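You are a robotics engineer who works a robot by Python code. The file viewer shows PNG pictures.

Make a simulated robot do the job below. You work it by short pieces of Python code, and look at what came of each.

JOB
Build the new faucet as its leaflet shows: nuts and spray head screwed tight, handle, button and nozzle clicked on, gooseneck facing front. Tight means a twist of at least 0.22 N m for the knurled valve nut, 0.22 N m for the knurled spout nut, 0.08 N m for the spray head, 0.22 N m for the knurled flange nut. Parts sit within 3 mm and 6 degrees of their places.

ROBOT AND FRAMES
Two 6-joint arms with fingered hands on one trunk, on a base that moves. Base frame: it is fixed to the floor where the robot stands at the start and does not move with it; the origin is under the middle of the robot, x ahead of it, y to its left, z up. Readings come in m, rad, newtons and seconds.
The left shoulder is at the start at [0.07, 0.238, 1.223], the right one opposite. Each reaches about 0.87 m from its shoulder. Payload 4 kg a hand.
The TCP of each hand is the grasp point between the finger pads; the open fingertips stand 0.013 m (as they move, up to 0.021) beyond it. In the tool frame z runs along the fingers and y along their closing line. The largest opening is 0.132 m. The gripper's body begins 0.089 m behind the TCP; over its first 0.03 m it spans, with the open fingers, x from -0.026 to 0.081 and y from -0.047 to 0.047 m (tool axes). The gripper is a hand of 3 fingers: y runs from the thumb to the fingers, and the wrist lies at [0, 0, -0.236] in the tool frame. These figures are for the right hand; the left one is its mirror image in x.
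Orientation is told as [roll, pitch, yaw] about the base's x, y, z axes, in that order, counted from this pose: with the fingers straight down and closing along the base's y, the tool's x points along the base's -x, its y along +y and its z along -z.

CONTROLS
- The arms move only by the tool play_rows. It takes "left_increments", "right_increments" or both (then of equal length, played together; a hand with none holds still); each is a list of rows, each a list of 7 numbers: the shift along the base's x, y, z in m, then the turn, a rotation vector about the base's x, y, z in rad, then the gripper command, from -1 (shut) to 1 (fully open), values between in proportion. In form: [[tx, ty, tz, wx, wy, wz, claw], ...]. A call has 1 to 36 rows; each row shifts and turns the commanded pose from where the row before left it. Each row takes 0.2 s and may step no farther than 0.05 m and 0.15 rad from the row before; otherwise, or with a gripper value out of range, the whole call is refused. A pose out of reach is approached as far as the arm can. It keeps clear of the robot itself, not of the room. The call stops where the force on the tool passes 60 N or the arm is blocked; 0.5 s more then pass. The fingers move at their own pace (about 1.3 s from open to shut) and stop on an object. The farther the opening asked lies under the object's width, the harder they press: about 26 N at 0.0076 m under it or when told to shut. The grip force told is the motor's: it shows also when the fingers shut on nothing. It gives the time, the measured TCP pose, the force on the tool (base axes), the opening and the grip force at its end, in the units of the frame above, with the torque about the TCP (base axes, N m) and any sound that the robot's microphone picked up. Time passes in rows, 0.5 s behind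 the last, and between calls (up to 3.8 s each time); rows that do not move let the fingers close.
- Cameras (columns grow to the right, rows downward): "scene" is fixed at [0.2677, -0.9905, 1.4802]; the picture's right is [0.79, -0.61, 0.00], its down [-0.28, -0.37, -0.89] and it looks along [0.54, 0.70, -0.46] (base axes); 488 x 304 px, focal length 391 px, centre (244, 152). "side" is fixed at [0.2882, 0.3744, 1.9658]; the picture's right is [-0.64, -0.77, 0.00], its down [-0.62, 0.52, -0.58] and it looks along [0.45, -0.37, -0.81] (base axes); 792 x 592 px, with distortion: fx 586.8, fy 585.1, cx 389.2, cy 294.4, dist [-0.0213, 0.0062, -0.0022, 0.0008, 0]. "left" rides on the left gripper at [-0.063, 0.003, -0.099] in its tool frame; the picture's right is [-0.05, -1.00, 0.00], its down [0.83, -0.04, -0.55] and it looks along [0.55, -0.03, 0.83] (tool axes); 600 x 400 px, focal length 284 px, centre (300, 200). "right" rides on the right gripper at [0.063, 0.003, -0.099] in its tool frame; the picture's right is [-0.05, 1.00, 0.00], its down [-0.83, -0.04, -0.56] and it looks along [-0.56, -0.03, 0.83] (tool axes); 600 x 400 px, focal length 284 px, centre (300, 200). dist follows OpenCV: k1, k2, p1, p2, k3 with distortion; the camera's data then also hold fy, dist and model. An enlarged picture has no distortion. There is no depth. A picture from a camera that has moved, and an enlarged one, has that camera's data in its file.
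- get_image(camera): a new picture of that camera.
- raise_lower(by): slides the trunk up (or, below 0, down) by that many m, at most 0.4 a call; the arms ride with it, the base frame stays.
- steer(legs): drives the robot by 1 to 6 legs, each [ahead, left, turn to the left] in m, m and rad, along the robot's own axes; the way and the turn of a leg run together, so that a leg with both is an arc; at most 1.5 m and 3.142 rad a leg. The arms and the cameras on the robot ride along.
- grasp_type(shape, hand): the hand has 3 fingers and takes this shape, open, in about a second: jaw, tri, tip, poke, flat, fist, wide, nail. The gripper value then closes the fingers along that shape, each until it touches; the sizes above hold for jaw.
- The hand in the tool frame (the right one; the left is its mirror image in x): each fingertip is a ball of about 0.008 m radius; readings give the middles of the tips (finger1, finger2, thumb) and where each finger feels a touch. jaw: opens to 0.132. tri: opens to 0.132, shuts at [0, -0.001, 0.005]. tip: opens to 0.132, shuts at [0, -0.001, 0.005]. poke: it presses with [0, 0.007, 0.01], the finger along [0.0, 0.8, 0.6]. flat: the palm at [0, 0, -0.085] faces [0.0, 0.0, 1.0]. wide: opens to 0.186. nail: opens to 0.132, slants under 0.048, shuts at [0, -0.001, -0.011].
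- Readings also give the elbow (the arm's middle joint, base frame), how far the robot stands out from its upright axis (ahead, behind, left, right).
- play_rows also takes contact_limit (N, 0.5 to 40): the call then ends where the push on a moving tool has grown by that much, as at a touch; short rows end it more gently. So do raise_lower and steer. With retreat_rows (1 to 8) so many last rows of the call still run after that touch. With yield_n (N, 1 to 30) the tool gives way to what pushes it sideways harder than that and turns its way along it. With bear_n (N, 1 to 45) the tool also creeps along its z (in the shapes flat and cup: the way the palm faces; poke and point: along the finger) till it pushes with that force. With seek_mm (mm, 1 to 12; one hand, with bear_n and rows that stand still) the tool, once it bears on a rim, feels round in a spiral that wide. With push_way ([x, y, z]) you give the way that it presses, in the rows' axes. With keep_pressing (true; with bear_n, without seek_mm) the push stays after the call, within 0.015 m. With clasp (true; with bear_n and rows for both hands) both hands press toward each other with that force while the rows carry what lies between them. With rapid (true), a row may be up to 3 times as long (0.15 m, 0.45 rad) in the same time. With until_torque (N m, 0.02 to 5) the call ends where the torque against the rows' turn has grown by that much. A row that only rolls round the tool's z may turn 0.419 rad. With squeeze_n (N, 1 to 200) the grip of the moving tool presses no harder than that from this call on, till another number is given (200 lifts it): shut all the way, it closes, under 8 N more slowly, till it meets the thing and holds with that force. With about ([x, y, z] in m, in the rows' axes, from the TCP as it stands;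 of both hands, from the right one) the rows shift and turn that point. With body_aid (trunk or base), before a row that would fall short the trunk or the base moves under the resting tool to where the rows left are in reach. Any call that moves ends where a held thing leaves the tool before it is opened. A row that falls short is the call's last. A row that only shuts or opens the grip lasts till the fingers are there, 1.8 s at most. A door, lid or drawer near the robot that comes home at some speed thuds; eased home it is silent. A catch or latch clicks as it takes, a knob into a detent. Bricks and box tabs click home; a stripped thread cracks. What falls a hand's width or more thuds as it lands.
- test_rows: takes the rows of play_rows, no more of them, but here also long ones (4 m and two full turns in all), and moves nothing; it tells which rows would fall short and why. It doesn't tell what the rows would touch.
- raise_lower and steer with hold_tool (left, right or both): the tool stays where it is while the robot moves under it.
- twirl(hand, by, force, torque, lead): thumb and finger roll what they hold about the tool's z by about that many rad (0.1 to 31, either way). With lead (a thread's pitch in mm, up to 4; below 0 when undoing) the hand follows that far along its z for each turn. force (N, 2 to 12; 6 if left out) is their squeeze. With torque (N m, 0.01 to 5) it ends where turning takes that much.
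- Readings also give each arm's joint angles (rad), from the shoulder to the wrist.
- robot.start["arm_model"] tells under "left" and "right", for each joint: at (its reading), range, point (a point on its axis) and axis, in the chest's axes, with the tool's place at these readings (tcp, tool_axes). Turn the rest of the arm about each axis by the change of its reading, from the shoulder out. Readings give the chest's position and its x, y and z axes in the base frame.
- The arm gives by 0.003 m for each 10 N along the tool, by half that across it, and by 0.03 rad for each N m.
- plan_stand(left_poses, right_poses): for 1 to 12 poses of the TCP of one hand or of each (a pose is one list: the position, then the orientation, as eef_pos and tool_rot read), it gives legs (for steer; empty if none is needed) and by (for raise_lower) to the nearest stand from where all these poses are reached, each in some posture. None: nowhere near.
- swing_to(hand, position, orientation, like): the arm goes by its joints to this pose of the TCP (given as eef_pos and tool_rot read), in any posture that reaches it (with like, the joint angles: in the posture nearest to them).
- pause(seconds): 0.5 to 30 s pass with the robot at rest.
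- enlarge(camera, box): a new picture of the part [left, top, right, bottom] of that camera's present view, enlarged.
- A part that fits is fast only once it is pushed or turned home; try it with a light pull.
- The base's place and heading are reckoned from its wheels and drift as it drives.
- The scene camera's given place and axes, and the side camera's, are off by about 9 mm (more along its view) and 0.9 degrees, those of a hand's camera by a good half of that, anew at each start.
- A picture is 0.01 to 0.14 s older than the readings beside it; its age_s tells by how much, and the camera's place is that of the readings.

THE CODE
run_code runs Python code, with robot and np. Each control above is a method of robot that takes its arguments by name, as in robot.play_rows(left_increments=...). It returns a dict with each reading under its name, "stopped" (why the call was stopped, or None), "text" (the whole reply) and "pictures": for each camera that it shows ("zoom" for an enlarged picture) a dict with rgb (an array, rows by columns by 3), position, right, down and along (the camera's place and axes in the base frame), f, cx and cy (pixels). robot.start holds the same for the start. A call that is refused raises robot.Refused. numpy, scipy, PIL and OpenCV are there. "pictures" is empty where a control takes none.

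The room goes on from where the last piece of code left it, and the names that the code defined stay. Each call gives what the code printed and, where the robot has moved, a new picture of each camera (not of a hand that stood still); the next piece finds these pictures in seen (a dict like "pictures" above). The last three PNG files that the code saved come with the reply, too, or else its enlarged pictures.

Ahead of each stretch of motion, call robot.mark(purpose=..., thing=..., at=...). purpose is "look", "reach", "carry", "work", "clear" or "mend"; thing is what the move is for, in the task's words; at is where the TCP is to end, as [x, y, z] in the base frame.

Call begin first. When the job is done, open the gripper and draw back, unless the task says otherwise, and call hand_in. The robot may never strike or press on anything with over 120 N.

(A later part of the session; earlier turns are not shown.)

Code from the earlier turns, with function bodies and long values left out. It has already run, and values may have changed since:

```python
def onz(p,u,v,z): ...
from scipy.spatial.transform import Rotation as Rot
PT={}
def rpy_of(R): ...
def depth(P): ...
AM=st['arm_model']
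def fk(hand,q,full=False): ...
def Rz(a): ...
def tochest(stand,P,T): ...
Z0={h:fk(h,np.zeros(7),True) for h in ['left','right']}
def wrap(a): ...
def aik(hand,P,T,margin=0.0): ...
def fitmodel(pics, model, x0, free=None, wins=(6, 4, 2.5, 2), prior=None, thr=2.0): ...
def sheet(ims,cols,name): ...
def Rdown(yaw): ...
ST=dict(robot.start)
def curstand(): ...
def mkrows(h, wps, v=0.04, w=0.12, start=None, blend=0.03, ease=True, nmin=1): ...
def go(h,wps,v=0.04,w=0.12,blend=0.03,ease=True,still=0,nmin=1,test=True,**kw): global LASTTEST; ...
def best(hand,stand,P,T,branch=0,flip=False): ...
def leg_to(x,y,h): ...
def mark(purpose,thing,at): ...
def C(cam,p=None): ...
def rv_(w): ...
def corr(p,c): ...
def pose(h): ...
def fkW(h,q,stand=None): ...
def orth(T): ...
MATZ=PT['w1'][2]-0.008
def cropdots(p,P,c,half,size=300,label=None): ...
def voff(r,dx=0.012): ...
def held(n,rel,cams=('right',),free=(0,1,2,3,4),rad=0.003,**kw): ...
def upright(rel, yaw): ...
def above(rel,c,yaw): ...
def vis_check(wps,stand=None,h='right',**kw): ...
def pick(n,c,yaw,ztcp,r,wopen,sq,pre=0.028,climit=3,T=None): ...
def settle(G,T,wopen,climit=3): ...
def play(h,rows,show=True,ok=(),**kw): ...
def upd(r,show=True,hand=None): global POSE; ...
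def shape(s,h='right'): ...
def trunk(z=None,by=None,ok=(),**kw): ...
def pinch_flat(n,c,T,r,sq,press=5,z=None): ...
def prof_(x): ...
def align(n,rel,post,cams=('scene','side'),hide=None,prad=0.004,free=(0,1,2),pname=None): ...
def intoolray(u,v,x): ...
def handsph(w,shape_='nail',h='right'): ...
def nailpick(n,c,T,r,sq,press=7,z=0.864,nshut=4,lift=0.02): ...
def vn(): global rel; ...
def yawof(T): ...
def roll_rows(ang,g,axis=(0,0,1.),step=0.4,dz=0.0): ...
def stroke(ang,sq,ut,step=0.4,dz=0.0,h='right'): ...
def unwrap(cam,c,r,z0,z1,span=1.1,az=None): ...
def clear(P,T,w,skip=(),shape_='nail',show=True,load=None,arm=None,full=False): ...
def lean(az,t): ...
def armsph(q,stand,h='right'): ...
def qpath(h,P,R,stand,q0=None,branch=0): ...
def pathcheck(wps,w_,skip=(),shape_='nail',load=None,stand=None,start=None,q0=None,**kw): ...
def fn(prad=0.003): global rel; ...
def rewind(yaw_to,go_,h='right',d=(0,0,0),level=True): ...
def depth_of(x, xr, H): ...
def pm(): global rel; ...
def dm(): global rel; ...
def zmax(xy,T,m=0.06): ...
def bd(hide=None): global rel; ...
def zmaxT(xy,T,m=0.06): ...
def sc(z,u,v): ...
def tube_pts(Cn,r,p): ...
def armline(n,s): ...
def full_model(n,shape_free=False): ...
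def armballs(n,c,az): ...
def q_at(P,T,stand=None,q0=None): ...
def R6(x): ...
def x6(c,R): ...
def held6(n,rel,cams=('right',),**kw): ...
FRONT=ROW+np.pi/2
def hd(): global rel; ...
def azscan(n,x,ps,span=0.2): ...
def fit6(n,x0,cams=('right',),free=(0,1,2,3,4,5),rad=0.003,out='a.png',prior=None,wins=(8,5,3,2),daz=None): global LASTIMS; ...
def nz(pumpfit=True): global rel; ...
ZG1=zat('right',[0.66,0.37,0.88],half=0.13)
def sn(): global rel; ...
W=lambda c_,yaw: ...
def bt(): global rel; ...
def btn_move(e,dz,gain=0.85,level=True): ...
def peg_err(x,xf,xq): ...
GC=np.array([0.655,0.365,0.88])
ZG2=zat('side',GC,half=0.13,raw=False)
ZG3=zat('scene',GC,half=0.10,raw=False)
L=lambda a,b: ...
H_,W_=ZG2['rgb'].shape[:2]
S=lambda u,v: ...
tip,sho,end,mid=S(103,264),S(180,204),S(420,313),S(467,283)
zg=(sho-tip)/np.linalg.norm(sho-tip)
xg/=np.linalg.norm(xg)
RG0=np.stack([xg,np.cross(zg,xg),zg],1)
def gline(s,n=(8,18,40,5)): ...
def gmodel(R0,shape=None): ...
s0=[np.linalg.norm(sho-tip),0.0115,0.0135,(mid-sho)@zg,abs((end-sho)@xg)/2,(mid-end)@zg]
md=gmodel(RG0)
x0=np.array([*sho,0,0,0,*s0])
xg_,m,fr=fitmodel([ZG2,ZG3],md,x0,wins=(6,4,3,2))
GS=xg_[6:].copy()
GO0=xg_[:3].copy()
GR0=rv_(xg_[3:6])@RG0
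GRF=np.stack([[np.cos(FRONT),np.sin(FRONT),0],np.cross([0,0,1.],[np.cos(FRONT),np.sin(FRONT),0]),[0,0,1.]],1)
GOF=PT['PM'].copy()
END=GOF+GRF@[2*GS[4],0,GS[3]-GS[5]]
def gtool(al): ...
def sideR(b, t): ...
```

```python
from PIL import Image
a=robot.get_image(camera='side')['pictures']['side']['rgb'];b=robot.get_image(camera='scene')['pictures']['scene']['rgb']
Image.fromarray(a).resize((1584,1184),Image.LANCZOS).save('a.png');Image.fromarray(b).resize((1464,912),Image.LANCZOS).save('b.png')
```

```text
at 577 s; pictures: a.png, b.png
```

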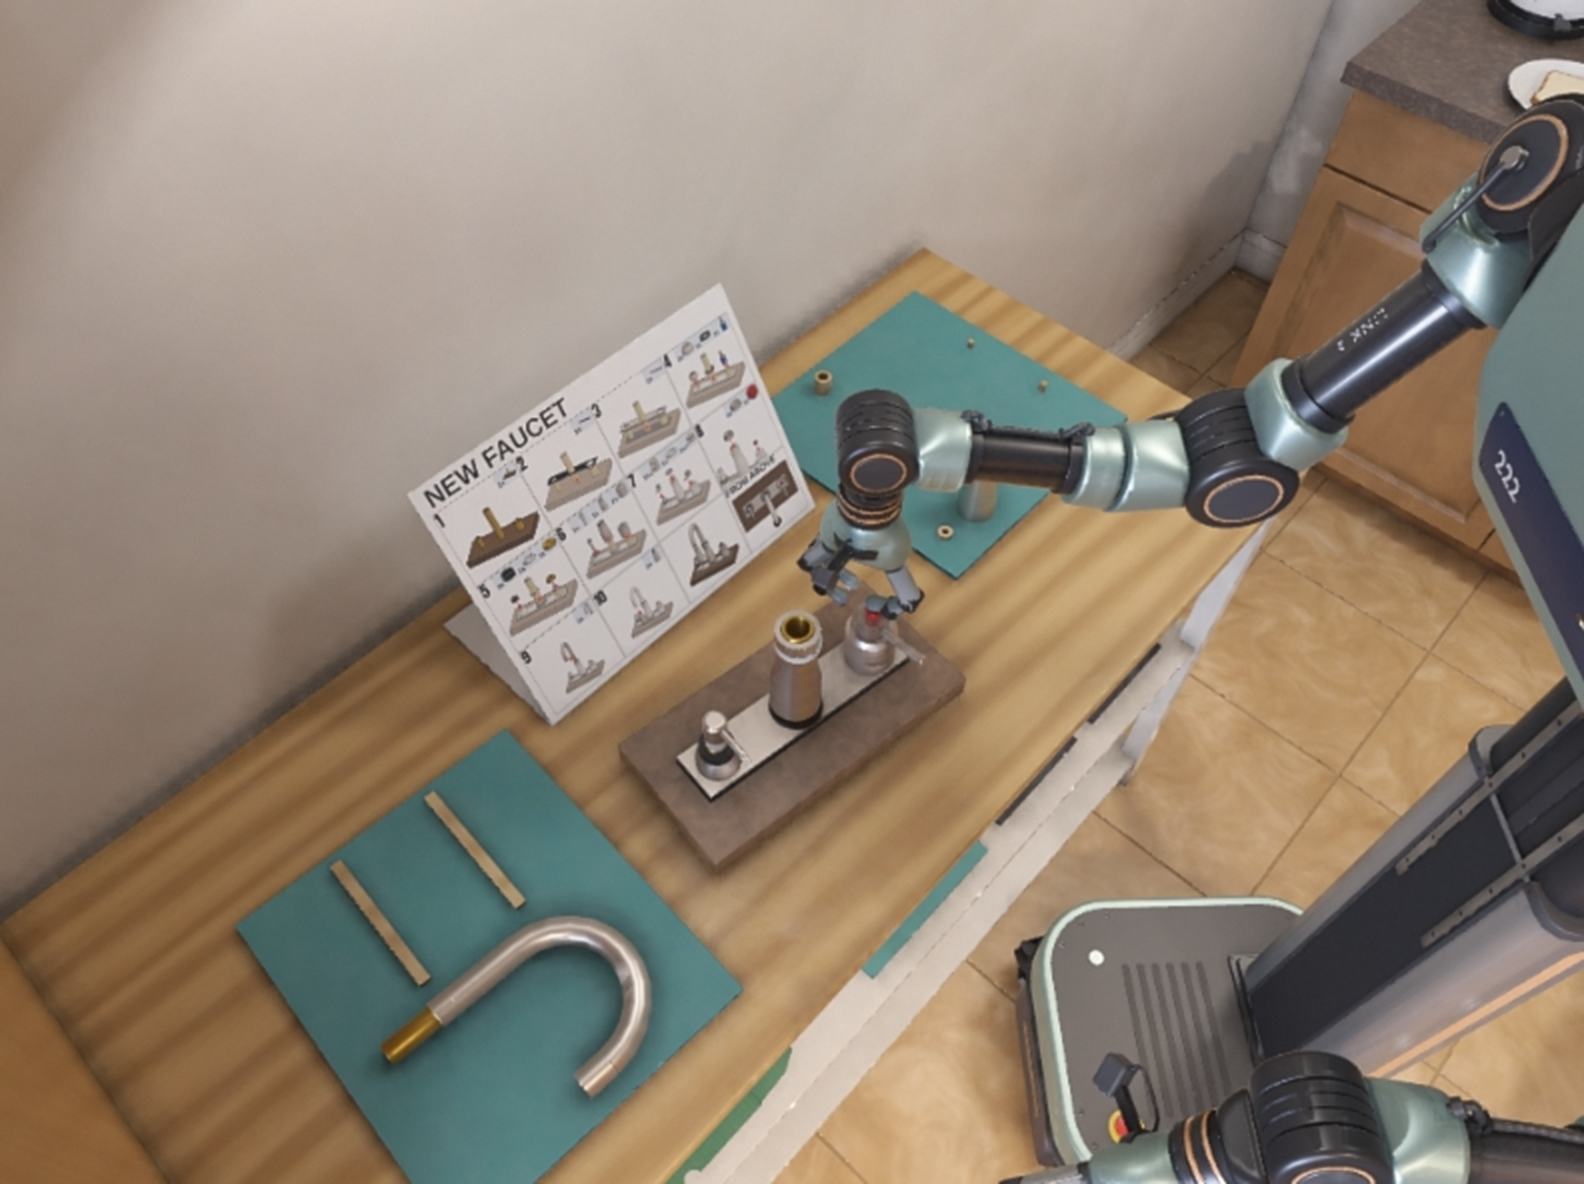

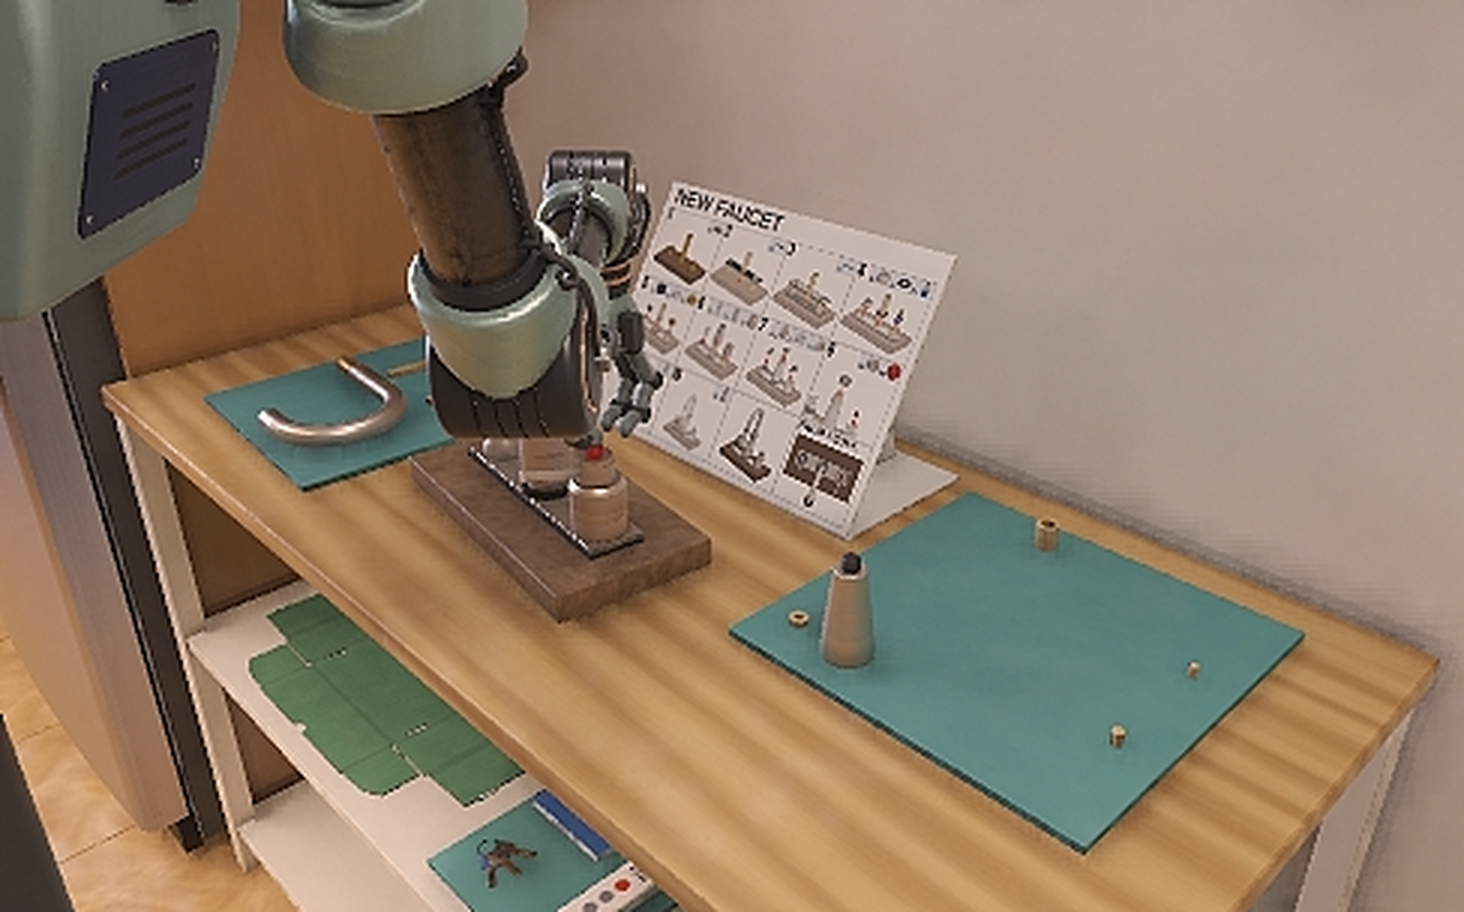

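```python
import time,itertools
SPR=np.array([0.8341,-0.3942,0.8693])
def gpose(al,O,R,dz=0):
    p,T=gtool(al);return O+R@p+[0,0,dz],R@T
def orbpose(phi,t,c,back=0.004):
    T=sideR(phi-np.pi,t);return np.array(c)+T[:,2]*back,T
def basegap(st):
    x,y,h,z=st;cs=[np.array([x,y])+Rz(h)[:2,:2]@np.array([a*.24,b*.205]) for a in(1,-1) for b in(1,-1)]
    return -max(depth(c) for c in cs)
GH=0.055
CG=END+[0,0,-0.0853+GH]
def orbrange(st,t,mm=0.12,flip=None):
    ph=np.radians(np.arange(110,320,5));ok=np.array([best('right',st,*orbpose(p,t,CG),flip=flip)>mm for p in ph])
    bestl=(0,0,0);i=0
    while i<len(ok):
        if ok[i]:
            j=i
            while j+1<len(ok) and ok[j+1]: j+=1
            if j-i>bestl[0]/5: bestl=((j-i)*5,110+5*i,110+5*j)
            i=j+1
        else: i+=1
    return bestl
t0=time.time();res=[]
for x,y,h in itertools.product(np.arange(0.0,0.31,0.05),np.arange(-0.3,0.31,0.075),np.arange(-0.9,0.95,0.2)):
    if basegap((x,y,h,0))<0.01: continue
    for z in (1.25,1.33,1.41,1.49):
        st=(x,y,h,z)
        mp=max(min(best('left',st,*gpose(al,GO0,GR0),flip=None),best('left',st,*gpose(al,GOF,GRF),flip=None),best('left',st,*gpose(al,GOF,GRF,.06),flip=None)) for al in(0,))
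        if mp>0.08: res.append((st,mp))
print(len(res),time.time()-t0)
out=[]
for st,mp in res:
    o=orbrange(st,np.radians(80))
    ms=max(best('right',st,*orbpose(p,np.radians(80),SPR+[0,0,GH]),flip=None) for p in np.radians(np.arange(120,260,10)))
    out.append((o[0],st,mp,o,ms))
out.sort(key=lambda a:-a[0])
for o in out[:45]: print(np.round(o[1],3),'left %.2f'%o[2],'orbit',o[3],'spray %.2f'%o[4])
print(time.time()-t0)
```

```text
407 4.6385886669158936
[ 0.1   0.15 -0.1   1.49] left 0.13 orbit (90, 185, 275) spray -1.00
[ 0.15  0.15 -0.1   1.49] left 0.10 orbit (90, 185, 275) spray -1.00
[ 0.05  0.15 -0.1   1.41] left 0.12 orbit (85, 190, 275) spray -1.00
[ 0.05  0.3  -0.3   1.33] left 0.12 orbit (85, 170, 255) spray -1.00
[ 0.1   0.15 -0.1   1.41] left 0.11 orbit (85, 190, 275) spray -1.00
[ 0.15   0.225 -0.3    1.49 ] left 0.15 orbit (85, 180, 265) spray -1.00
[ 0.1    0.225 -0.3    1.41 ] left 0.18 orbit (80, 185, 265) spray -1.00
[ 0.15   0.225 -0.3    1.41 ] left 0.10 orbit (80, 185, 265) spray -1.00
[ 0.    0.15 -0.1   1.25] left 0.14 orbit (75, 195, 270) spray -1.00
[ 0.05  0.15 -0.1   1.33] left 0.14 orbit (75, 195, 270) spray -1.00
[ 0.05   0.225 -0.3    1.33 ] left 0.16 orbit (75, 190, 265) spray -1.00
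[ 0.1   -0.075  0.3    1.33 ] left 0.12 orbit (75, 225, 300) spray 0.94
[0.1  0.   0.1  1.41] left 0.20 orbit (75, 215, 290) spray 0.28
[ 0.1    0.075 -0.1    1.49 ] left 0.28 orbit (75, 205, 280) spray -1.00
[ 0.1    0.225 -0.3    1.33 ] left 0.09 orbit (75, 190, 265) spray -1.00
[ 0.1    0.225 -0.3    1.49 ] left 0.21 orbit (75, 180, 255) spray -1.00
[ 0.15  -0.075  0.3    1.41 ] left 0.12 orbit (75, 225, 300) spray 0.84
[0.15 0.   0.1  1.49] left 0.20 orbit (75, 215, 290) spray -1.00
[ 0.15   0.075 -0.1    1.49 ] left 0.25 orbit (75, 205, 280) spray -1.00
[ 0.15  0.15 -0.3   1.49] left 0.30 orbit (75, 200, 275) spray -1.00
[ 0.15  0.3  -0.5   1.41] left 0.19 orbit (75, 180, 255) spray -1.00
[ 0.2   -0.075  0.3    1.49 ] left 0.15 orbit (75, 225, 300) spray 0.56
[0.2  0.   0.1  1.49] left 0.18 orbit (75, 215, 290) spray 0.25
[ 0.2    0.075 -0.1    1.49 ] left 0.21 orbit (75, 205, 280) spray -1.00
[0.05 0.   0.1  1.33] left 0.21 orbit (70, 215, 285) spray 0.48
[ 0.05   0.075 -0.1    1.41 ] left 0.29 orbit (70, 210, 280) spray -1.00
[ 0.05   0.225 -0.3    1.41 ] left 0.25 orbit (70, 185, 255) spray -1.00
[ 0.1    0.075 -0.1    1.41 ] left 0.26 orbit (70, 210, 280) spray -1.00
[ 0.1   0.3  -0.5   1.33] left 0.08 orbit (70, 185, 255) spray -1.00
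[0.15 0.   0.1  1.41] left 0.17 orbit (70, 220, 290) spray 0.62
[ 0.15   0.075 -0.1    1.41 ] left 0.22 orbit (70, 210, 280) spray 0.10
[ 0.15  0.3  -0.5   1.49] left 0.22 orbit (70, 175, 245) spray -1.00
[ 0.2   -0.075  0.3    1.41 ] left 0.10 orbit (70, 230, 300) spray 0.89
[0.2  0.   0.1  1.41] left 0.13 orbit (70, 220, 290) spray 0.78
[ 0.2    0.075 -0.1    1.41 ] left 0.16 orbit (70, 210, 280) spray 0.53
[0.25 0.   0.1  1.49] left 0.15 orbit (70, 220, 290) spray 0.53
[ 0.     0.075 -0.1    1.33 ] left 0.19 orbit (65, 210, 275) spray -1.00
[0.05 0.   0.1  1.25] left 0.15 orbit (65, 220, 285) spray 0.78
[ 0.05   0.075 -0.1    1.33 ] left 0.23 orbit (65, 210, 275) spray -1.00
[0.1  0.   0.1  1.33] left 0.18 orbit (65, 220, 285) spray 0.75
[ 0.1   0.15 -0.3   1.41] left 0.34 orbit (65, 205, 270) spray -1.00
[ 0.1   0.3  -0.5   1.41] left 0.28 orbit (65, 180, 245) spray -1.00
[ 0.15  -0.075  0.1    1.49 ] left 0.35 orbit (65, 230, 295) spray -1.00
[ 0.15  -0.075  0.3    1.33 ] left 0.09 orbit (65, 235, 300) spray 0.92
[0.15 0.   0.1  1.33] left 0.14 orbit (65, 225, 290) spray 0.72
25.361448287963867
at 577 s; pictures: none, as the robot has not moved
```

```python
print(np.round(AM['right']['range'],2))
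# vectorised IK for the search
def vik(hand,stand,P,T):
    x,y,h,z=stand;Rh=Rz(-h);P=(P-[x,y,z])@Rh.T;T=Rh@T
    sgn=1 if hand=='left' else -1
    S=np.array([0.068,sgn*0.2377,0.0006]);W=P-0.2364*T[:,:,2]-S
    ax=np.round(np.array(Z0[hand][3]));R0=np.round(Z0[hand][1])
    u=np.array([0.0304,0.3205]);f=np.array([-0.0295,0.3155]);lu,lf=np.linalg.norm(u),np.linalg.norm(f)
    D=np.linalg.norm(W,axis=1);c=(D*D-lu*lu-lf*lf)/(2*lu*lf);bad=np.abs(c)>1
    e=np.arccos(np.clip(c,-1,1))+np.arctan2(*u)-np.arctan2(*f)
    a=u[0]+f[0]*np.cos(e)+f[1]*np.sin(e);b=u[1]+f[1]*np.cos(e)-f[0]*np.sin(e)
    s=sgn*W[:,1]/b;bad|=np.abs(s)>1
    q2=np.arcsin(np.clip(s,-1,1));q1=wrap(np.arctan2(W[:,0],-W[:,2])-np.arctan2(a,b*np.cos(q2)))
    R3=(Rot.from_rotvec(np.outer(q1,ax[0]))*Rot.from_rotvec(np.outer(q2,ax[1]))*Rot.from_rotvec(np.outer(e,ax[3]))).as_matrix()
    M=np.transpose(R3,(0,2,1))@T@R0.T
    E=Rot.from_matrix(M).as_euler('ZYZ');out=[]
    for A,B,Cc in((E[:,0],E[:,1],E[:,2]),(E[:,0]+np.pi,-E[:,1],E[:,2]+np.pi)):
        q=np.stack([q1,q2,0*q1,e,wrap(A*ax[4][2]),B*ax[5][1],wrap(Cc*ax[6][2])],1)
        rg=np.array(AM[hand]['range']);m=np.minimum(q-rg[:,0],rg[:,1]-q);m[:,2]=9;m[:,3]=np.minimum(m[:,3],q[:,3]-.35);mm=m.min(1);mm[bad]=-9
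        out.append((q,mm,m.argmin(1)))
    return out
PH=np.arange(90,335,5)
def orbset(t,c=CG):
    L=[orbpose(np.radians(p),np.radians(t),c) for p in PH];return np.array([a for a,b in L]),np.array([b for a,b in L])
ORB={t:orbset(t) for t in(40,50,60,70,80,90)}
def longest(q,ok):
    jump=np.concatenate([[False],np.abs(np.diff(q,axis=0)).max(1)>0.6]);bl=(0,0,0);i=0
    while i<len(ok):
        if ok[i]:
            j=i
            while j+1<len(ok) and ok[j+1] and not jump[j+1]: j+=1
            if (j-i)*5>bl[0]: bl=(int((j-i)*5),int(PH[i]),int(PH[j]))
            i=j+1
        else: i+=1
    return bl
def orbr(st,t,hand='right',mm=0.1):
    return max((longest(q,m>mm)+(k,) for k,(q,m,_) in enumerate(vik(hand,st,*ORB[t]))))
t0=time.time()
for t in ORB:
    out=[]
    for x,y,h in itertools.product(np.arange(-0.1,0.31,0.05),np.arange(-0.45,0.46,0.075),np.arange(-0.9,1.15,0.2)):
        if basegap((x,y,h,0))<0.01: continue
        for z in (1.1,1.2,1.3,1.4,1.49): out.append((orbr((x,y,h,z),t),(x,y,h,z)))
    out.sort(key=lambda a:-a[0][0])
    print('tilt',t,time.time()-t0)
    for o in out[:6]: print('   ',o[0],np.round(o[1],3))
```

```text
[[-1.15  2.97]
 [-0.4   2.57]
 [ 0.    0.  ]
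 [ 0.03  2.51]
 [-2.86  2.86]
 [-2.01  2.01]
 [-3.    3.  ]]
tilt 40 10.229206562042236
    (190, 135, 325, 0) [-0.05  -0.075  0.7    1.49 ]
    (190, 125, 315, 0) [-0.05   0.075  0.5    1.49 ]
    (190, 130, 320, 0) [ 0.05  -0.075  0.7    1.49 ]
    (190, 120, 310, 0) [0.05  0.075 0.5   1.49 ]
    (190, 140, 330, 0) [ 0.1  -0.15  0.9   1.49]
    (190, 110, 300, 0) [0.1  0.15 0.3  1.49]
tilt 50 20.138896942138672
    (185, 145, 330, 0) [ 0.05 -0.15  0.9   1.49]
    (185, 125, 310, 0) [0.05  0.075 0.5   1.49 ]
    (180, 125, 305, 0) [-0.05  -0.075  0.7    1.4  ]
    (180, 115, 295, 0) [-0.05   0.075  0.5    1.4  ]
    (180, 140, 320, 0) [ 0.    -0.225  0.9    1.4  ]
    (180, 125, 305, 0) [0.    0.075 0.5   1.49 ]
tilt 60 29.6937358379364
    (180, 140, 320, 0) [ 0.    -0.225  0.9    1.4  ]
    (180, 105, 285, 0) [0.   0.15 0.3  1.4 ]
    (170, 135, 305, 0) [-0.1   -0.225  0.9    1.3  ]
    (170, 130, 300, 0) [-0.1  -0.15  0.7   1.3 ]
    (170, 115, 285, 0) [-0.1  0.   0.5  1.3]
    (170, 105, 275, 0) [-0.1   0.15  0.3   1.3 ]
tilt 70 40.197091579437256
    (195, 135, 330, 1) [ 0.05  -0.225  1.1    1.49 ]
    (195, 115, 310, 1) [0.05 0.   0.7  1.49]
    (195, 100, 295, 1) [0.05 0.15 0.5  1.49]
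    (195, 90, 285, 1) [0.1   0.225 0.3   1.49 ]
    (185, 135, 320, 1) [ 0.    -0.225  1.1    1.49 ]
    (185, 125, 310, 1) [ 0.    -0.075  0.9    1.49 ]
tilt 80 50.07309699058533
    (195, 135, 330, 1) [ 0.1  -0.15  1.1   1.49]
    (195, 90, 285, 1) [0.15  0.225 0.3   1.49 ]
    (190, 115, 305, 1) [0.05 0.   0.7  1.49]
    (190, 100, 290, 1) [0.1  0.15 0.5  1.49]
    (190, 90, 280, 1) [0.1   0.225 0.3   1.49 ]
    (185, 135, 320, 1) [ 0.05  -0.225  1.1    1.49 ]
tilt 90 60.692837715148926
    (190, 90, 280, 1) [0.1   0.225 0.3   1.4  ]
    (185, 105, 290, 1) [0.15 0.15 0.5  1.49]
    (180, 115, 295, 1) [0.  0.  0.7 1.4]
    (180, 105, 285, 1) [0.    0.075 0.5   1.4  ]
    (180, 100, 280, 1) [0.   0.15 0.5  1.4 ]
    (180, 140, 320, 1) [ 0.05 -0.3   1.1   1.4 ]
at 577 s; pictures: none, as the robot has not moved
```

```python
PH=np.arange(110,315,5)
ORB={t:orbset(t) for t in(75,80,85,90)}
def orbr2(st,t,k,mm=0.12,s6=0.3):
    q,m,_=vik('right',st,*ORB[t])[k];r=longest(q,(m>mm)&(np.abs(q[:,5])>s6))
    if r[0]==0: return r+(0,0)
    i,j=np.searchsorted(PH,r[1]),np.searchsorted(PH,r[2]);return r+(round(float(np.abs(q[i:j+1,5]).min()),2),round(float(m[i:j+1].min()),2))
t0=time.time()
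for t in (80,90):
  for k in (0,1):
    out=[]
    for x,y,h in itertools.product(np.arange(-0.1,0.26,0.04),np.arange(-0.2,0.21,0.05),np.arange(0.2,1.15,0.15)):
        if basegap((x,y,h,0))<0.01: continue
        for z in ((1.0,1.1,1.2,1.3) if k==0 else (1.4,1.45,1.49)): out.append((orbr2((x,y,h,z),t,k),(x,y,h,z)))
    out.sort(key=lambda a:-a[0][0])
    print('tilt',t,'flip',k,time.time()-t0)
    for o in out[:10]: print('   ',o[0],np.round(o[1],3))
```

```text
tilt 80 flip 0 3.991809368133545
    (170, 120, 290, 0.85, 0.13) [-0.1  -0.1   0.65  1.  ]
    (165, 130, 295, 0.88, 0.17) [-0.1 -0.2  0.8  1. ]
    (165, 115, 280, 0.89, 0.14) [-0.1 -0.   0.5  1. ]
    (165, 110, 275, 0.54, 0.14) [-0.1   0.1   0.35  1.1 ]
    (165, 110, 275, 0.36, 0.14) [-0.1   0.1   0.35  1.2 ]
    (160, 110, 270, 0.98, 0.15) [-0.1   0.1   0.35  1.  ]
    (155, 120, 275, 0.33, 0.16) [-0.1   0.1   0.35  1.3 ]
    (155, 110, 265, 0.76, 0.16) [-0.1  0.2  0.2  1.1]
    (155, 110, 265, 0.55, 0.18) [-0.1  0.2  0.2  1.2]
    (155, 110, 265, 0.92, 0.12) [-0.06  0.2   0.2   1.  ]
tilt 80 flip 1 6.654383659362793
    (190, 120, 310, 0.4, 0.14) [ 0.06 -0.05  0.8   1.49]
    (190, 110, 300, 0.46, 0.13) [0.06 0.05 0.65 1.49]
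    (185, 120, 305, 0.51, 0.14) [ 0.02 -0.05  0.8   1.45]
    (185, 115, 300, 0.33, 0.15) [ 0.02 -0.    0.65  1.45]
    (185, 120, 305, 0.58, 0.17) [ 0.06 -0.    0.8   1.49]
    (185, 110, 295, 0.64, 0.15) [0.06 0.1  0.65 1.49]
    (180, 120, 300, 0.47, 0.15) [-0.02 -0.05  0.8   1.45]
    (180, 110, 290, 0.49, 0.14) [-0.02  0.05  0.65  1.45]
    (180, 130, 310, 0.45, 0.16) [ 0.02 -0.15  0.95  1.45]
    (180, 130, 310, 0.34, 0.17) [ 0.02 -0.15  0.95  1.49]
tilt 90 flip 0 10.17049527168274
    (175, 125, 300, 0.35, 0.17) [-0.1 -0.2  0.8  1. ]
    (165, 110, 275, 0.58, 0.13) [-0.1   0.1   0.35  1.  ]
    (155, 110, 265, 0.76, 0.17) [-0.1  0.2  0.2  1. ]
    (155, 110, 265, 0.46, 0.16) [-0.1  0.2  0.2  1.1]
    (150, 110, 260, 0.3, 0.18) [-0.1  0.2  0.2  1.2]
    (135, 150, 285, 0.35, 0.13) [-0.1 -0.   0.5  1. ]
    (130, 140, 270, 0.46, 0.14) [-0.06  0.2   0.2   1.  ]
    (120, 175, 295, 0.78, 0.13) [-0.1  -0.15  0.65  1.  ]
    (120, 175, 295, 0.49, 0.12) [-0.1  -0.15  0.65  1.1 ]
    (120, 175, 295, 0.34, 0.15) [-0.1  -0.15  0.65  1.2 ]
tilt 90 flip 1 12.771821022033691
    (185, 120, 305, 0.66, 0.14) [ 0.02 -0.05  0.8   1.4 ]
    (185, 120, 305, 0.68, 0.13) [ 0.1  -0.    0.8   1.49]
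    (185, 110, 295, 0.76, 0.13) [0.14 0.1  0.65 1.49]
    (180, 130, 310, 0.62, 0.15) [ 0.02 -0.15  0.95  1.4 ]
    (180, 115, 295, 0.5, 0.12) [ 0.02 -0.    0.65  1.4 ]
    (180, 115, 295, 0.42, 0.12) [ 0.02 -0.    0.65  1.45]
    (180, 130, 310, 0.49, 0.12) [ 0.06 -0.15  0.95  1.45]
    (180, 130, 310, 0.65, 0.16) [ 0.06 -0.1   0.95  1.45]
    (180, 125, 305, 0.55, 0.13) [ 0.06 -0.05  0.8   1.45]
    (180, 120, 300, 0.71, 0.15) [ 0.06 -0.    0.8   1.45]
at 577 s; pictures: none, as the robot has not moved
```

```python
GH=0.052;CG=END+[0,0,-0.0853+GH]
ORB={t:orbset(t) for t in(85,88)}
out=[]
for x,y,h,z in itertools.product(np.arange(0.0,0.17,0.02),np.arange(-0.1,0.11,0.025),np.arange(0.6,0.96,0.05),(1.39,1.42,1.45)):
    st=(x,y,h,z);o=orbr2(st,88,1,mm=0.14,s6=0.4)
    if o[0]<175: continue
    ms=max((best('right',st,*orbpose(np.radians(p),np.radians(85),SPR+[0,0,GH]),flip=True),p) for p in range(140,190,10))
    out.append((o,st,ms))
out.sort(key=lambda a:(-a[0][0],-a[2][0]))
for o in [o for o in out if o[2][0]>0.2][:15]: print(o[0],np.round(o[1],3),np.round(o[2],2))
print('A')
def lpath(st,al=0):
    p0,T0=gpose(al,GO0,GR0);p1,T1=gpose(al,GOF,GRF)
    rows,P,R=mkrows('left',[(p0+[0,0,.08],T0),(p1+[0,0.03,.075],T1),(p1+[0,0,.06],T1),(p1,T1)],start=(p0,T0,0))
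    q0=[q for q in aik('left',*tochest(st,p0,T0),-.3) if q[1]<1.57 and q[5]<0]
    if not q0: return -9,None
    Q,m=qpath('left',P,R,st,q0[0]);return m.min(),Q
out=[]
for x,y,h,z in itertools.product(np.arange(0.04,0.21,0.04),np.arange(-0.1,0.11,0.05),np.arange(-0.4,0.21,0.1),(1.42,)):
    m,Q=lpath((x,y,h,z));out.append((m,(x,y,h,z),Q))
out.sort(key=lambda a:-a[0])
for m,st,Q in out[:25]: print(m,np.round(st,2),Q[0].round(2),Q[-1].round(2))
```

```text
(185, 125, 310, 0.61, 0.15) [ 0.04  -0.075  0.85   1.42 ] [  0.44 160.  ]
(180, 130, 310, 0.63, 0.17) [ 0.04 -0.1   0.9   1.42] [  0.5 160. ]
(180, 125, 305, 0.6, 0.15) [ 0.04 -0.05  0.8   1.42] [  0.37 160.  ]
(180, 125, 305, 0.52, 0.16) [ 0.02 -0.1   0.85  1.42] [  0.36 160.  ]
(180, 130, 310, 0.64, 0.17) [ 0.06 -0.1   0.95  1.45] [  0.36 160.  ]
(180, 125, 305, 0.63, 0.17) [ 0.02  -0.075  0.85   1.42 ] [  0.3 160. ]
(180, 130, 310, 0.63, 0.18) [ 0.06  -0.075  0.9    1.45 ] [  0.29 160.  ]
(180, 125, 305, 0.5, 0.16) [ 0.02  -0.075  0.8    1.42 ] [  0.28 160.  ]
(180, 130, 310, 0.66, 0.17) [ 0.04 -0.1   0.95  1.45] [  0.2 160. ]
(175, 130, 305, 0.64, 0.22) [ 0.02 -0.1   0.9   1.42] [  0.37 160.  ]
(175, 130, 305, 0.65, 0.17) [ 0.   -0.1   0.9   1.42] [  0.2 160. ]
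(175, 130, 305, 0.56, 0.2) [ 0.04 -0.1   0.9   1.45] [  0.2 160. ]
(175, 125, 300, 0.61, 0.21) [ 0.02 -0.05  0.8   1.42] [  0.2 160. ]
A
0.59 [ 0.08 -0.05 -0.4   1.42] [-0.05  0.86  0.    1.24  0.9  -1.31  0.21] [ 0.17  0.56  0.    1.37  2.13 -1.29 -0.  ]
0.57 [ 0.12 -0.1  -0.3   1.42] [-0.04  0.85  0.    1.25  0.88 -1.32  0.12] [ 0.13  0.56  0.    1.43  2.12 -1.36  0.01]
0.55 [ 0.08  0.   -0.4   1.42] [-0.02  0.77  0.    1.34  0.79 -1.38  0.3 ] [ 0.22  0.44  0.    1.38  1.99 -1.26  0.05]
0.55 [ 0.12 -0.05 -0.3   1.42] [-0.03  0.77  0.    1.36  0.78 -1.39  0.22] [ 0.16  0.43  0.    1.46  1.98 -1.33  0.07]
0.55 [ 0.16 -0.1  -0.2   1.42] [-0.03  0.76  0.    1.36  0.78 -1.39  0.12] [ 0.12  0.44  0.    1.52  1.99 -1.4   0.07]
0.55 [ 0.2  -0.05 -0.2   1.42] [-0.19  0.75  0.    1.6   0.74 -1.41  0.29] [ 0.02  0.32  0.    1.7   1.86 -1.34  0.14]
0.53 [ 0.04 -0.1  -0.4   1.42] [ 0.2   0.83  0.    0.88  0.85 -1.3  -0.05] [ 0.3   0.62  0.    1.11  2.17 -1.44 -0.08]
0.53 [ 0.04 -0.05 -0.4   1.42] [ 0.16  0.78  0.    1.03  0.79 -1.35  0.09] [ 0.33  0.52  0.    1.16  2.07 -1.38 -0.03]
0.53 [ 0.16  0.   -0.3   1.42] [-0.17  0.73  0.    1.59  0.73 -1.42  0.38] [ 0.07  0.31  0.    1.63  1.84 -1.27  0.14]
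0.51 [ 0.08 -0.1  -0.3   1.42] [ 0.17  0.76  0.    1.05  0.77 -1.36  0.01] [ 0.28  0.51  0.    1.24  2.06 -1.44 -0.01]
0.51 [ 0.12  0.05 -0.4   1.42] [-0.13  0.72  0.    1.56  0.72 -1.43  0.46] [ 0.14  0.32  0.    1.54  1.85 -1.19  0.12]
0.46 [ 0.04  0.   -0.4   1.42] [ 0.17  0.7   0.    1.14  0.7  -1.41  0.19] [ 0.37  0.42  0.    1.17  1.96 -1.34  0.  ]
0.45 [ 0.08 -0.05 -0.3   1.42] [ 0.15  0.69  0.    1.18  0.7  -1.42  0.11] [ 0.31  0.4   0.    1.27  1.95 -1.4   0.03]
0.44 [ 0.08  0.05 -0.4   1.42] [ 0.02  0.66  0.    1.4   0.67 -1.46  0.36] [ 0.27  0.32  0.    1.37  1.85 -1.25  0.08]
0.44 [ 0.12  0.   -0.3   1.42] [-0.01  0.66  0.    1.44  0.67 -1.46  0.28] [ 0.2   0.3   0.    1.47  1.84 -1.31  0.11]
0.44 [ 0.16 -0.05 -0.2   1.42] [-0.02  0.67  0.    1.46  0.67 -1.46  0.19] [ 0.15  0.3   0.    1.54  1.85 -1.39  0.12]
0.44 [ 0.2  -0.1  -0.1   1.42] [-0.02  0.67  0.    1.45  0.68 -1.46  0.09] [ 0.1   0.31  0.    1.6   1.87 -1.47  0.13]
0.44 [ 0.2   0.05 -0.3   1.42] [-0.26  0.63  0.    1.78  0.61 -1.48  0.49] [-0.    0.15  0.    1.76  1.66 -1.26  0.19]
0.43 [ 0.12 -0.1  -0.2   1.42] [ 0.15  0.69  0.    1.18  0.68 -1.42  0.02] [ 0.26  0.4   0.    1.34  1.95 -1.47  0.05]
0.42 [ 0.16  0.1  -0.4   1.42] [-0.21  0.61  0.    1.73  0.6  -1.5   0.56] [ 0.08  0.16  0.    1.66  1.66 -1.17  0.18]
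0.41 [ 0.08 -0.1  -0.4   1.42] [-0.05  0.92  0.    1.11  0.99 -1.25  0.09] [ 0.13  0.68  0.    1.32  2.26 -1.34 -0.07]
0.41 [ 0.2   0.   -0.2   1.42] [-0.15  0.61  0.    1.67  0.6  -1.5   0.32] [ 0.05  0.16  0.    1.7   1.69 -1.36  0.18]
0.38 [ 0.04 -0.1  -0.3   1.42] [ 0.4   0.69  0.    0.78  0.65 -1.34 -0.12] [ 0.46  0.47  0.    1.    1.99 -1.53 -0.06]
0.38 [ 0.04  0.05 -0.4   1.42] [ 0.19  0.61  0.    1.21  0.6  -1.46  0.26] [ 0.41  0.31  0.    1.16  1.85 -1.3   0.02]
0.38 [ 0.16  0.05 -0.3   1.42] [-0.12  0.59  0.    1.65  0.58 -1.52  0.41] [ 0.12  0.16  0.    1.61  1.68 -1.28  0.17]
at 577 s; pictures: none, as the robot has not moved
```

```python
SA=(0.16,-0.07,-0.17,1.42);SB=(0.04,-0.075,0.85,1.42)
print('A',lpath(SA)[0],basegap(SA),'B',orbr2(SB,88,1,0.14,0.4),basegap(SB))
def at_stand(st,Pc): return Rz(st[2])@Pc+[st[0],st[1],st[3]]
for q in ([-0.6,0.45,0,2.0,0,-1.0,0],[-0.75,0.45,0,2.15,0,-1.0,0],[-0.8,0.4,0,2.2,0,-1.0,0],[-0.8,0.5,0,2.1,0,-0.8,0]):
    q=np.array(q);P,T,pts,axs=fk('right',q,True)
    print(q,'chest',P.round(3),'z',T[:,2].round(2),'elbow',np.round(pts[3],2),'| now',at_stand(curstand(),P).round(3),'A',at_stand(SA,P).round(3),'B',at_stand(SB,P).round(3))
Pl=tochest(curstand(),*pose('left'))[0];print('left',Pl,at_stand(SA,Pl),at_stand(SB,Pl))
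print(leg_to(*SA[:3]))
for p in (150,160,170):
    P,T=orbpose(np.radians(p),np.radians(86),SPR+[0,0,GH]);print(p,[q.round(2) for q in aik('right',*tochest(SB,P,T))])
```

```text
A 0.42 0.07455436088533127 B (185, 125, 310, 0.61, 0.15) 0.1672795402073711
[-0.6   0.45  0.    2.    0.   -1.    0.  ] chest [ 0.33  -0.387 -0.553] z [ 0.42 -0.24 -0.88] elbow [-0.07 -0.38 -0.25] | now [ 0.747 -0.373  0.936] A [ 0.42  -0.507  0.867] B [ 0.549 -0.083  0.867]
[-0.75  0.45  0.    2.15  0.   -1.    0.  ] chest [ 0.288 -0.355 -0.535] z [ 0.42 -0.18 -0.89] elbow [-0.11 -0.38 -0.23] | now [ 0.696 -0.385  0.954] A [ 0.384 -0.468  0.885] B [ 0.497 -0.092  0.885]
[-0.8  0.4  0.   2.2  0.  -1.   0. ] chest [ 0.271 -0.333 -0.531] z [ 0.41 -0.14 -0.9 ] elbow [-0.12 -0.36 -0.23] | now [ 0.668 -0.385  0.958] A [ 0.371 -0.444  0.889] B [ 0.469 -0.091  0.889]
[-0.8  0.5  0.   2.1  0.  -0.8  0. ] chest [ 0.291 -0.358 -0.543] z [ 0.5  -0.13 -0.85] elbow [-0.11 -0.39 -0.22] | now [ 0.699 -0.385  0.946] A [ 0.386 -0.472  0.877] B [ 0.501 -0.092  0.877]
left [ 0.4547  0.3329 -0.4567] [0.6645 0.1812 0.9633] [0.09   0.4863 0.9633]
[0.04214924942224939, 0.3421243132270463, -1.0670000000000002]
150 [array([-0.1 ,  0.64,  0.  ,  0.72, -1.24, -0.93, -2.25]), array([-0.1 ,  0.64,  0.  ,  0.72,  1.9 ,  0.93,  0.9 ])]
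160 [array([-0.2 ,  0.67,  0.  ,  0.76, -1.4 , -0.84, -2.07]), array([-0.2 ,  0.67,  0.  ,  0.76,  1.74,  0.84,  1.07])]
170 [array([-0.25,  0.7 ,  0.  ,  0.71, -1.67, -0.77, -1.81]), array([-0.25,  0.7 ,  0.  ,  0.71,  1.48,  0.77,  1.33])]
at 577 s; pictures: none, as the robot has not moved
```

```python
SA=(0.14,-0.04,-0.17,1.49)
for s in [SA,(0.16,-0.03,-0.15,1.49),(0.16,-0.05,-0.2,1.49),(0.14,-0.02,-0.2,1.49),(0.18,0,-0.15,1.49)]:
    m,Q=lpath(s);print(s,m,Q[0].round(2),Q[-1].round(2),at_stand(s,Pl).round(3),round(basegap(s),3))
p,T=pose('right');pl=p+[-0.0,-0.015,0.075]
ql=[q for q in aik('right',*tochest(curstand(),pl,T)) if q[5]<0 and q[1]<1.5][0]
qr=np.array([-0.75,0.55,0,1.8,1.45,1.0,1.2])
Pr,Tr=fk('right',qr);print('rest chest',Pr,Tr.round(2),'B',at_stand(SB,Pr),'A',at_stand(SA,Pr))
for s in np.linspace(0,1,11):
    q=ql+(qr-ql)*s;P,T_=fkW('right',q);print(round(s,1),P.round(3),T_[:,2].round(2),clear(P,T_,0.03,(), 'nail',False,None,arm=armsph(q,curstand()),full=True))
```

```text
(0.14, -0.04, -0.17, 1.49) 0.44 [ 0.17  0.47  0.    1.1   0.47 -1.32  0.02] [ 0.27  0.18  0.    1.19  1.76 -1.48 -0.11] [0.644 0.211 1.033] 0.091
(0.16, -0.03, -0.15, 1.49) 0.42 [ 0.12  0.44  0.    1.19  0.45 -1.35  0.05] [ 0.22  0.14  0.    1.26  1.72 -1.47 -0.08] [0.659 0.231 1.033] 0.072
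(0.16, -0.05, -0.2, 1.49) 0.52 [ 0.05  0.54  0.    1.2   0.56 -1.3   0.07] [ 0.16  0.25  0.    1.31  1.83 -1.45 -0.09] [0.672 0.186 1.033] 0.068
(0.14, -0.02, -0.2, 1.49) 0.45 [ 0.13  0.47  0.    1.16  0.48 -1.33  0.08] [ 0.25  0.18  0.    1.22  1.76 -1.44 -0.1 ] [0.652 0.216 1.033] 0.085
(0.18, 0, -0.15, 1.49) 0.4 [ 0.04  0.4   0.    1.32  0.41 -1.38  0.12] [ 0.16  0.07  0.    1.35  1.65 -1.45 -0.06] [0.679 0.261 1.033] 0.049
rest chest [ 0.3466 -0.5239 -0.3796] [[-0.33 -0.51  0.79]
 [-0.27 -0.76 -0.6 ]
 [ 0.9  -0.41  0.12]] B [ 0.6623 -0.1604  1.0404] A [ 0.3929 -0.615   1.1104]
0.0 [ 0.762 -0.144  1.064] [-0.    0.01 -1.  ] ('PM', np.float64(0.07238633728783528))
0.1 [ 0.771 -0.124  1.028] [ 0.05  0.22 -0.97] ('PR', np.float64(0.045637380458236475))
0.2 [ 0.777 -0.109  1.009] [ 0.1   0.43 -0.9 ] ('PR', np.float64(0.023188583983808093))
0.3 [ 0.781 -0.102  1.003] [ 0.16  0.6  -0.78] ('PR', np.float64(0.01780176014897158))
0.4 [ 0.788 -0.107  1.009] [ 0.24  0.73 -0.64] ('PR', np.float64(0.022189997803918036))
0.5 [ 0.8   -0.126  1.023] [ 0.34  0.81 -0.47] ('PR', np.float64(0.03561488290835157))
0.6 [ 0.815 -0.161  1.042] [ 0.47  0.82 -0.31] ('PR', np.float64(0.057748285735934865))
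0.7 [ 0.833 -0.212  1.062] [ 0.62  0.77 -0.17] ('PR', np.float64(0.09740465494742942))
0.8 [ 0.851 -0.278  1.08 ] [ 0.76  0.65 -0.05] ('spray', np.float64(0.08750302188780563))
0.9 [ 0.862 -0.357  1.095] [0.88 0.47 0.04] ('spray', np.float64(0.08833663347014285))
1.0 [ 0.864 -0.445  1.11 ] [0.96 0.25 0.12] ('spray', np.float64(0.1285259961915901))
at 577 s; pictures: none, as the robot has not moved
```

```python
Pr=np.array([0.21,-0.58,-0.39]);Tr=sideR(-1.2,np.radians(86))
qr=[q for q in aik('right',Pr,Tr) if q[5]>0 and q[1]<1.5][0];print('rest q',qr.round(2))
p,T=pose('right')
p2=np.array([0.71,-0.33,1.10]);T2=lean(0.75,0.45)@T
q2=[q for q in aik('right',*tochest(curstand(),p2,T2)) if q[5]<0 and q[1]<1.5][0];print(q2.round(2))
for s in np.linspace(0,1,9):
    q=q2+(qr-q2)*s;P,T_=fkW('right',q);print(round(s,2),P.round(3),T_[:,2].round(2),clear(P,T_,0.05,(), 'nail',False,None,arm=armsph(q,curstand()),full=True))
wps=[(p+[0,0,0.045],T),(p+[-0.005,-0.04,0.095],T),(p2,T2)]
_=pathcheck(wps,0.016,v=0.035)
```

```text
rest q [-0.92  0.59  0.    1.99  1.98  1.44  0.54]
[-0.68  1.22  0.    2.5   0.42 -1.17  1.55]
0.0 [ 0.71 -0.33  1.1 ] [ 0.31  0.31 -0.9 ] ('spray', np.float64(0.17447168017335))
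0.12 [ 0.658 -0.286  1.089] [ 0.06  0.52 -0.85] ('PR', np.float64(0.17226648845435472))
0.25 [ 0.632 -0.245  1.107] [-0.06  0.74 -0.67] ('LEVER', np.float64(0.1565043789322188))
0.38 [ 0.646 -0.218  1.141] [-0.01  0.91 -0.42] ('LEVER', np.float64(0.1638271173240624))
0.5 [ 0.695 -0.22   1.171] [ 0.21  0.96 -0.18] ('PR', np.float64(0.18646312522813965))
0.62 [ 0.763 -0.261  1.182] [ 0.52  0.85 -0.03] ('spray', np.float64(0.19763787986310408))
0.75 [ 0.823 -0.345  1.169] [0.82 0.57 0.02] ('spray', np.float64(0.16948430936443373))
0.88 [ 0.849 -0.46   1.136] [ 0.99  0.16 -0.01] ('spray', np.float64(0.16861858691038814))
1.0 [ 0.823 -0.587  1.1  ] [ 0.95 -0.3  -0.07] ('spray', np.float64(0.17111190223873057))
10 rows; margins [0.28, 0.22, 0.13, 0.03, -0.03, -0.0, 0.07, 0.21, 0.13, 0.05, 0.02] q [-0.68  1.22  0.    2.5   0.42 -1.17  1.55] maxdq [0.21 0.3  0.   0.19 0.1  0.25 0.27]
  clear PR:8 PR:26 PR:56 PM:78 PR:101 PR:114 PR:131 PR:152 PR:177 spray:179 spray:179
at 577 s; pictures: none, as the robot has not moved
```

```python
p2=np.array([0.81,-0.24,1.075]);T2=lean(0.4,0.65)@T
q2=[q for q in aik('right',*tochest(curstand(),p2,T2)) if q[5]<0 and q[1]<1.5][0];print(q2.round(2))
for s in np.linspace(0,1,9):
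    q=q2+(qr-q2)*s;P,T_=fkW('right',q);print(round(s,2),P.round(3),T_[:,2].round(2),clear(P,T_,0.05,(), 'nail',False,None,arm=armsph(q,curstand()),full=True))
wps=[(p+[0,0,0.05],T),(p2,T2)]
_=pathcheck(wps,0.016,v=0.035,blend=0.02)
```

```text
[-0.18  0.28  0.    2.12 -0.08 -1.39  0.69]
0.0 [ 0.81  -0.24   1.075] [ 0.55  0.24 -0.8 ] ('PR', np.float64(0.1197867997700075))
0.12 [ 0.778 -0.188  1.069] [ 0.44  0.55 -0.7 ] ('PR', np.float64(0.07480755393310298))
0.25 [ 0.748 -0.158  1.087] [ 0.35  0.78 -0.52] ('PR', np.float64(0.08115506982067663))
0.38 [ 0.739 -0.157  1.119] [ 0.35  0.89 -0.29] ('LEVER', np.float64(0.1086698996538541))
0.5 [ 0.757 -0.187  1.149] [ 0.47  0.88 -0.08] ('PM', np.float64(0.14524618181670748))
0.62 [ 0.794 -0.249  1.162] [0.67 0.74 0.05] ('PR', np.float64(0.1773190116905512))
0.75 [ 0.831 -0.343  1.151] [0.88 0.47 0.07] ('spray', np.float64(0.15929128694267783))
0.88 [ 0.846 -0.46   1.125] [0.99 0.11 0.  ] ('spray', np.float64(0.15266405694320484))
1.0 [ 0.823 -0.587  1.1  ] [ 0.95 -0.3  -0.07] ('spray', np.float64(0.17111190223873063))
9 rows; margins [0.28, 0.22, 0.14, 0.16, 0.22, 0.29, 0.38, 0.46, 0.41, 0.39] q [-0.18  0.28  0.    2.12 -0.08 -1.39  0.69] maxdq [0.1  0.05 0.   0.15 0.04 0.11 0.04]
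  clear PR:8 PR:25 PR:53 PR:62 PR:69 PR:80 PR:94 PR:110 PR:121 PR:126
at 577 s; pictures: none, as the robot has not moved
```

```python
for q2 in ([-0.3,0.25,0,1.85,0.05,-0.5,0.55],[-0.4,0.35,0,1.9,0.1,-0.4,0.55],[-0.45,0.45,0,1.9,0.3,-0.25,0.55]):
    q2=np.array(q2);print(q2)
    for s in np.linspace(0,1,7):
        q=q2+(qr-q2)*s;P,T_=fkW('right',q);print('  ',round(s,2),P.round(3),T_[:,2].round(2),clear(P,T_,0.05,(), 'nail',False,None,arm=armsph(q,curstand()),full=True))
    p2,T2=fkW('right',q2)
    _=pathcheck([(p+[0,0,0.05],T),(p2,T2)],0.016,v=0.035,blend=0.02)
```

```text
[-0.3   0.25  0.    1.85  0.05 -0.5   0.55]
   0.0 [ 0.808 -0.172  1.03 ] [ 0.57  0.66 -0.49] ('PR', np.float64(0.03936153268431085))
   0.17 [ 0.785 -0.171  1.066] [ 0.52  0.81 -0.28] ('PR', np.float64(0.051107010753574836))
   0.33 [ 0.786 -0.202  1.109] [ 0.57  0.82 -0.06] ('PR', np.float64(0.09859470328805157))
   0.5 [ 0.809 -0.266  1.14 ] [0.72 0.68 0.1 ] ('PR', np.float64(0.15533152700446964))
   0.67 [ 0.836 -0.358  1.145] [0.89 0.43 0.13] ('spray', np.float64(0.15289919897776602))
   0.83 [ 0.846 -0.469  1.126] [1.   0.08 0.05] ('spray', np.float64(0.1499979325569061))
   1.0 [ 0.823 -0.587  1.1  ] [ 0.95 -0.3  -0.07] ('spray', np.float64(0.17111190223873063))
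12 rows; margins [0.28, 0.22, 0.15, 0.22, 0.32, 0.44, 0.51, 0.54, 0.57, 0.6, 0.62, 0.64, 0.65] q [-0.3   0.25  0.    1.85  0.05 -0.5   0.55] maxdq [0.09 0.03 0.   0.12 0.01 0.19 0.02]
  clear PR:8 PR:27 PR:54 PR:55 PR:52 PR:50 PR:48 PR:45 PR:43 PR:42 PR:42 PR:43 PR:44
[-0.4   0.35  0.    1.9   0.1  -0.4   0.55]
   0.0 [ 0.8   -0.198  1.037] [ 0.54  0.7  -0.46] ('PR', np.float64(0.06060087906858561))
   0.17 [ 0.777 -0.194  1.075] [ 0.5   0.83 -0.25] ('PR', np.float64(0.07079380525088937))
   0.33 [ 0.781 -0.221  1.117] [ 0.56  0.83 -0.04] ('PR', np.float64(0.11480374105789591))
   0.5 [ 0.806 -0.28   1.146] [0.72 0.69 0.11] ('spray', np.float64(0.1622499800655968))
   0.67 [ 0.834 -0.367  1.149] [0.9  0.43 0.13] ('spray', np.float64(0.15782855109795868))
   0.83 [ 0.846 -0.474  1.129] [1.   0.08 0.05] ('spray', np.float64(0.15254510986689118))
   1.0 [ 0.823 -0.587  1.1  ] [ 0.95 -0.3  -0.07] ('spray', np.float64(0.17111190223873057))
13 rows; margins [0.28, 0.22, 0.14, 0.2, 0.29, 0.4, 0.53, 0.56, 0.55, 0.53, 0.54, 0.56, 0.59, 0.61] q [-0.4   0.35  0.    1.9   0.1  -0.4   0.55] maxdq [0.09 0.04 0.   0.13 0.02 0.19 0.02]
  clear PR:8 PR:26 PR:53 PR:56 PR:54 PR:53 PR:52 PR:53 PR:54 PR:56 PR:59 PR:63 PR:66 PR:68
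[-0.45  0.45  0.    1.9   0.3  -0.25  0.55]
   0.0 [ 0.796 -0.204  1.052] [ 0.49  0.78 -0.39] ('PR', np.float64(0.0691026557030871))
   0.17 [ 0.783 -0.208  1.091] [ 0.49  0.85 -0.18] ('PR', np.float64(0.09104581926001279))
   0.33 [ 0.793 -0.241  1.128] [0.59 0.81 0.  ] ('PR', np.float64(0.13354596356392165))
   0.5 [ 0.818 -0.301  1.149] [0.75 0.65 0.12] ('spray', np.float64(0.15809841839865607))
   0.67 [ 0.842 -0.384  1.147] [0.91 0.39 0.12] ('spray', np.float64(0.15680275708037317))
   0.83 [ 0.848 -0.483  1.127] [1.   0.06 0.04] ('spray', np.float64(0.15214257890445348))
   1.0 [ 0.823 -0.587  1.1  ] [ 0.95 -0.3  -0.07] ('spray', np.float64(0.17111190223873063))
13 rows; margins [0.28, 0.22, 0.14, 0.21, 0.31, 0.43, 0.57, 0.55, 0.51, 0.51, 0.52, 0.55, 0.59, 0.61] q [-0.45  0.45  0.    1.9   0.3  -0.25  0.55] maxdq [0.1  0.06 0.   0.14 0.04 0.21 0.02]
  clear PR:8 PR:27 PR:54 PR:58 PR:57 PR:57 PR:58 PR:61 PR:63 PR:66 PR:69 PR:73 PR:76 PR:77
at 577 s; pictures: none, as the robot has not moved
```

```python
q2=np.array([-0.38,0.5,0,1.9,0.38,-0.32,0.55]);p2,T2=fkW('right',q2);print(p2)
wps=[(p+[0,0,0.055],T),(p2,T2)]
_=pathcheck(wps,0.016,v=0.035,blend=0.02)
PrW=at_stand(curstand(),Pr);TrW=Rz(curstand()[2])@Tr
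mark('clear','red button',PrW)
go('right',wps,v=0.04,w=0.125,blend=0.02)
print(ST['right_joint angles'])
r=upd(robot.swing_to(hand='right',position=[float(a) for a in PrW],orientation=[float(a) for a in rpy_of(TrW)],like=[float(a) for a in qr]),hand='right')
print(ST['right_joint angles'],ST['stands out'],ST['chest position'])
```

```text
[ 0.8179 -0.1893  1.0707]
13 rows; margins [0.28, 0.22, 0.13, 0.18, 0.28, 0.39, 0.52, 0.56, 0.53, 0.52, 0.53, 0.56, 0.59, 0.61] q [-0.38  0.5   0.    1.9   0.38 -0.32  0.55] maxdq [0.09 0.06 0.   0.13 0.05 0.21 0.02]
  clear PR:8 PR:27 PM:54 PM:62 PR:65 PR:66 PR:69 PR:71 PR:73 PR:74 PR:76 PR:79 PR:82 PR:84
r t 580.6 p [ 0.8172 -0.1894  1.0665] rpy [ 1.124  0.419 -0.742] F [-0.1, -0.4, 0.5] M [-0.01, -0.02, 0.03] w 0.0165 g 0.0
[-0.384, 0.513, 0.0, 1.89, 0.374, -0.305, 0.569]
r t 584.4 p [ 0.822  -0.5845  1.0984] rpy [0.042 1.504 2.884] F [-0.3, 0.9, -0.1] M [0.01, 0.03, 0.02] w 0.0165 g 0.1
[-0.913, 0.599, 0.0, 1.976, 1.99, 1.449, 0.55] [0.502, 0.27, 0.402, 0.596] [0.2349, -0.3891, 1.4898]
at 584 s; pictures: scene, right, side
```

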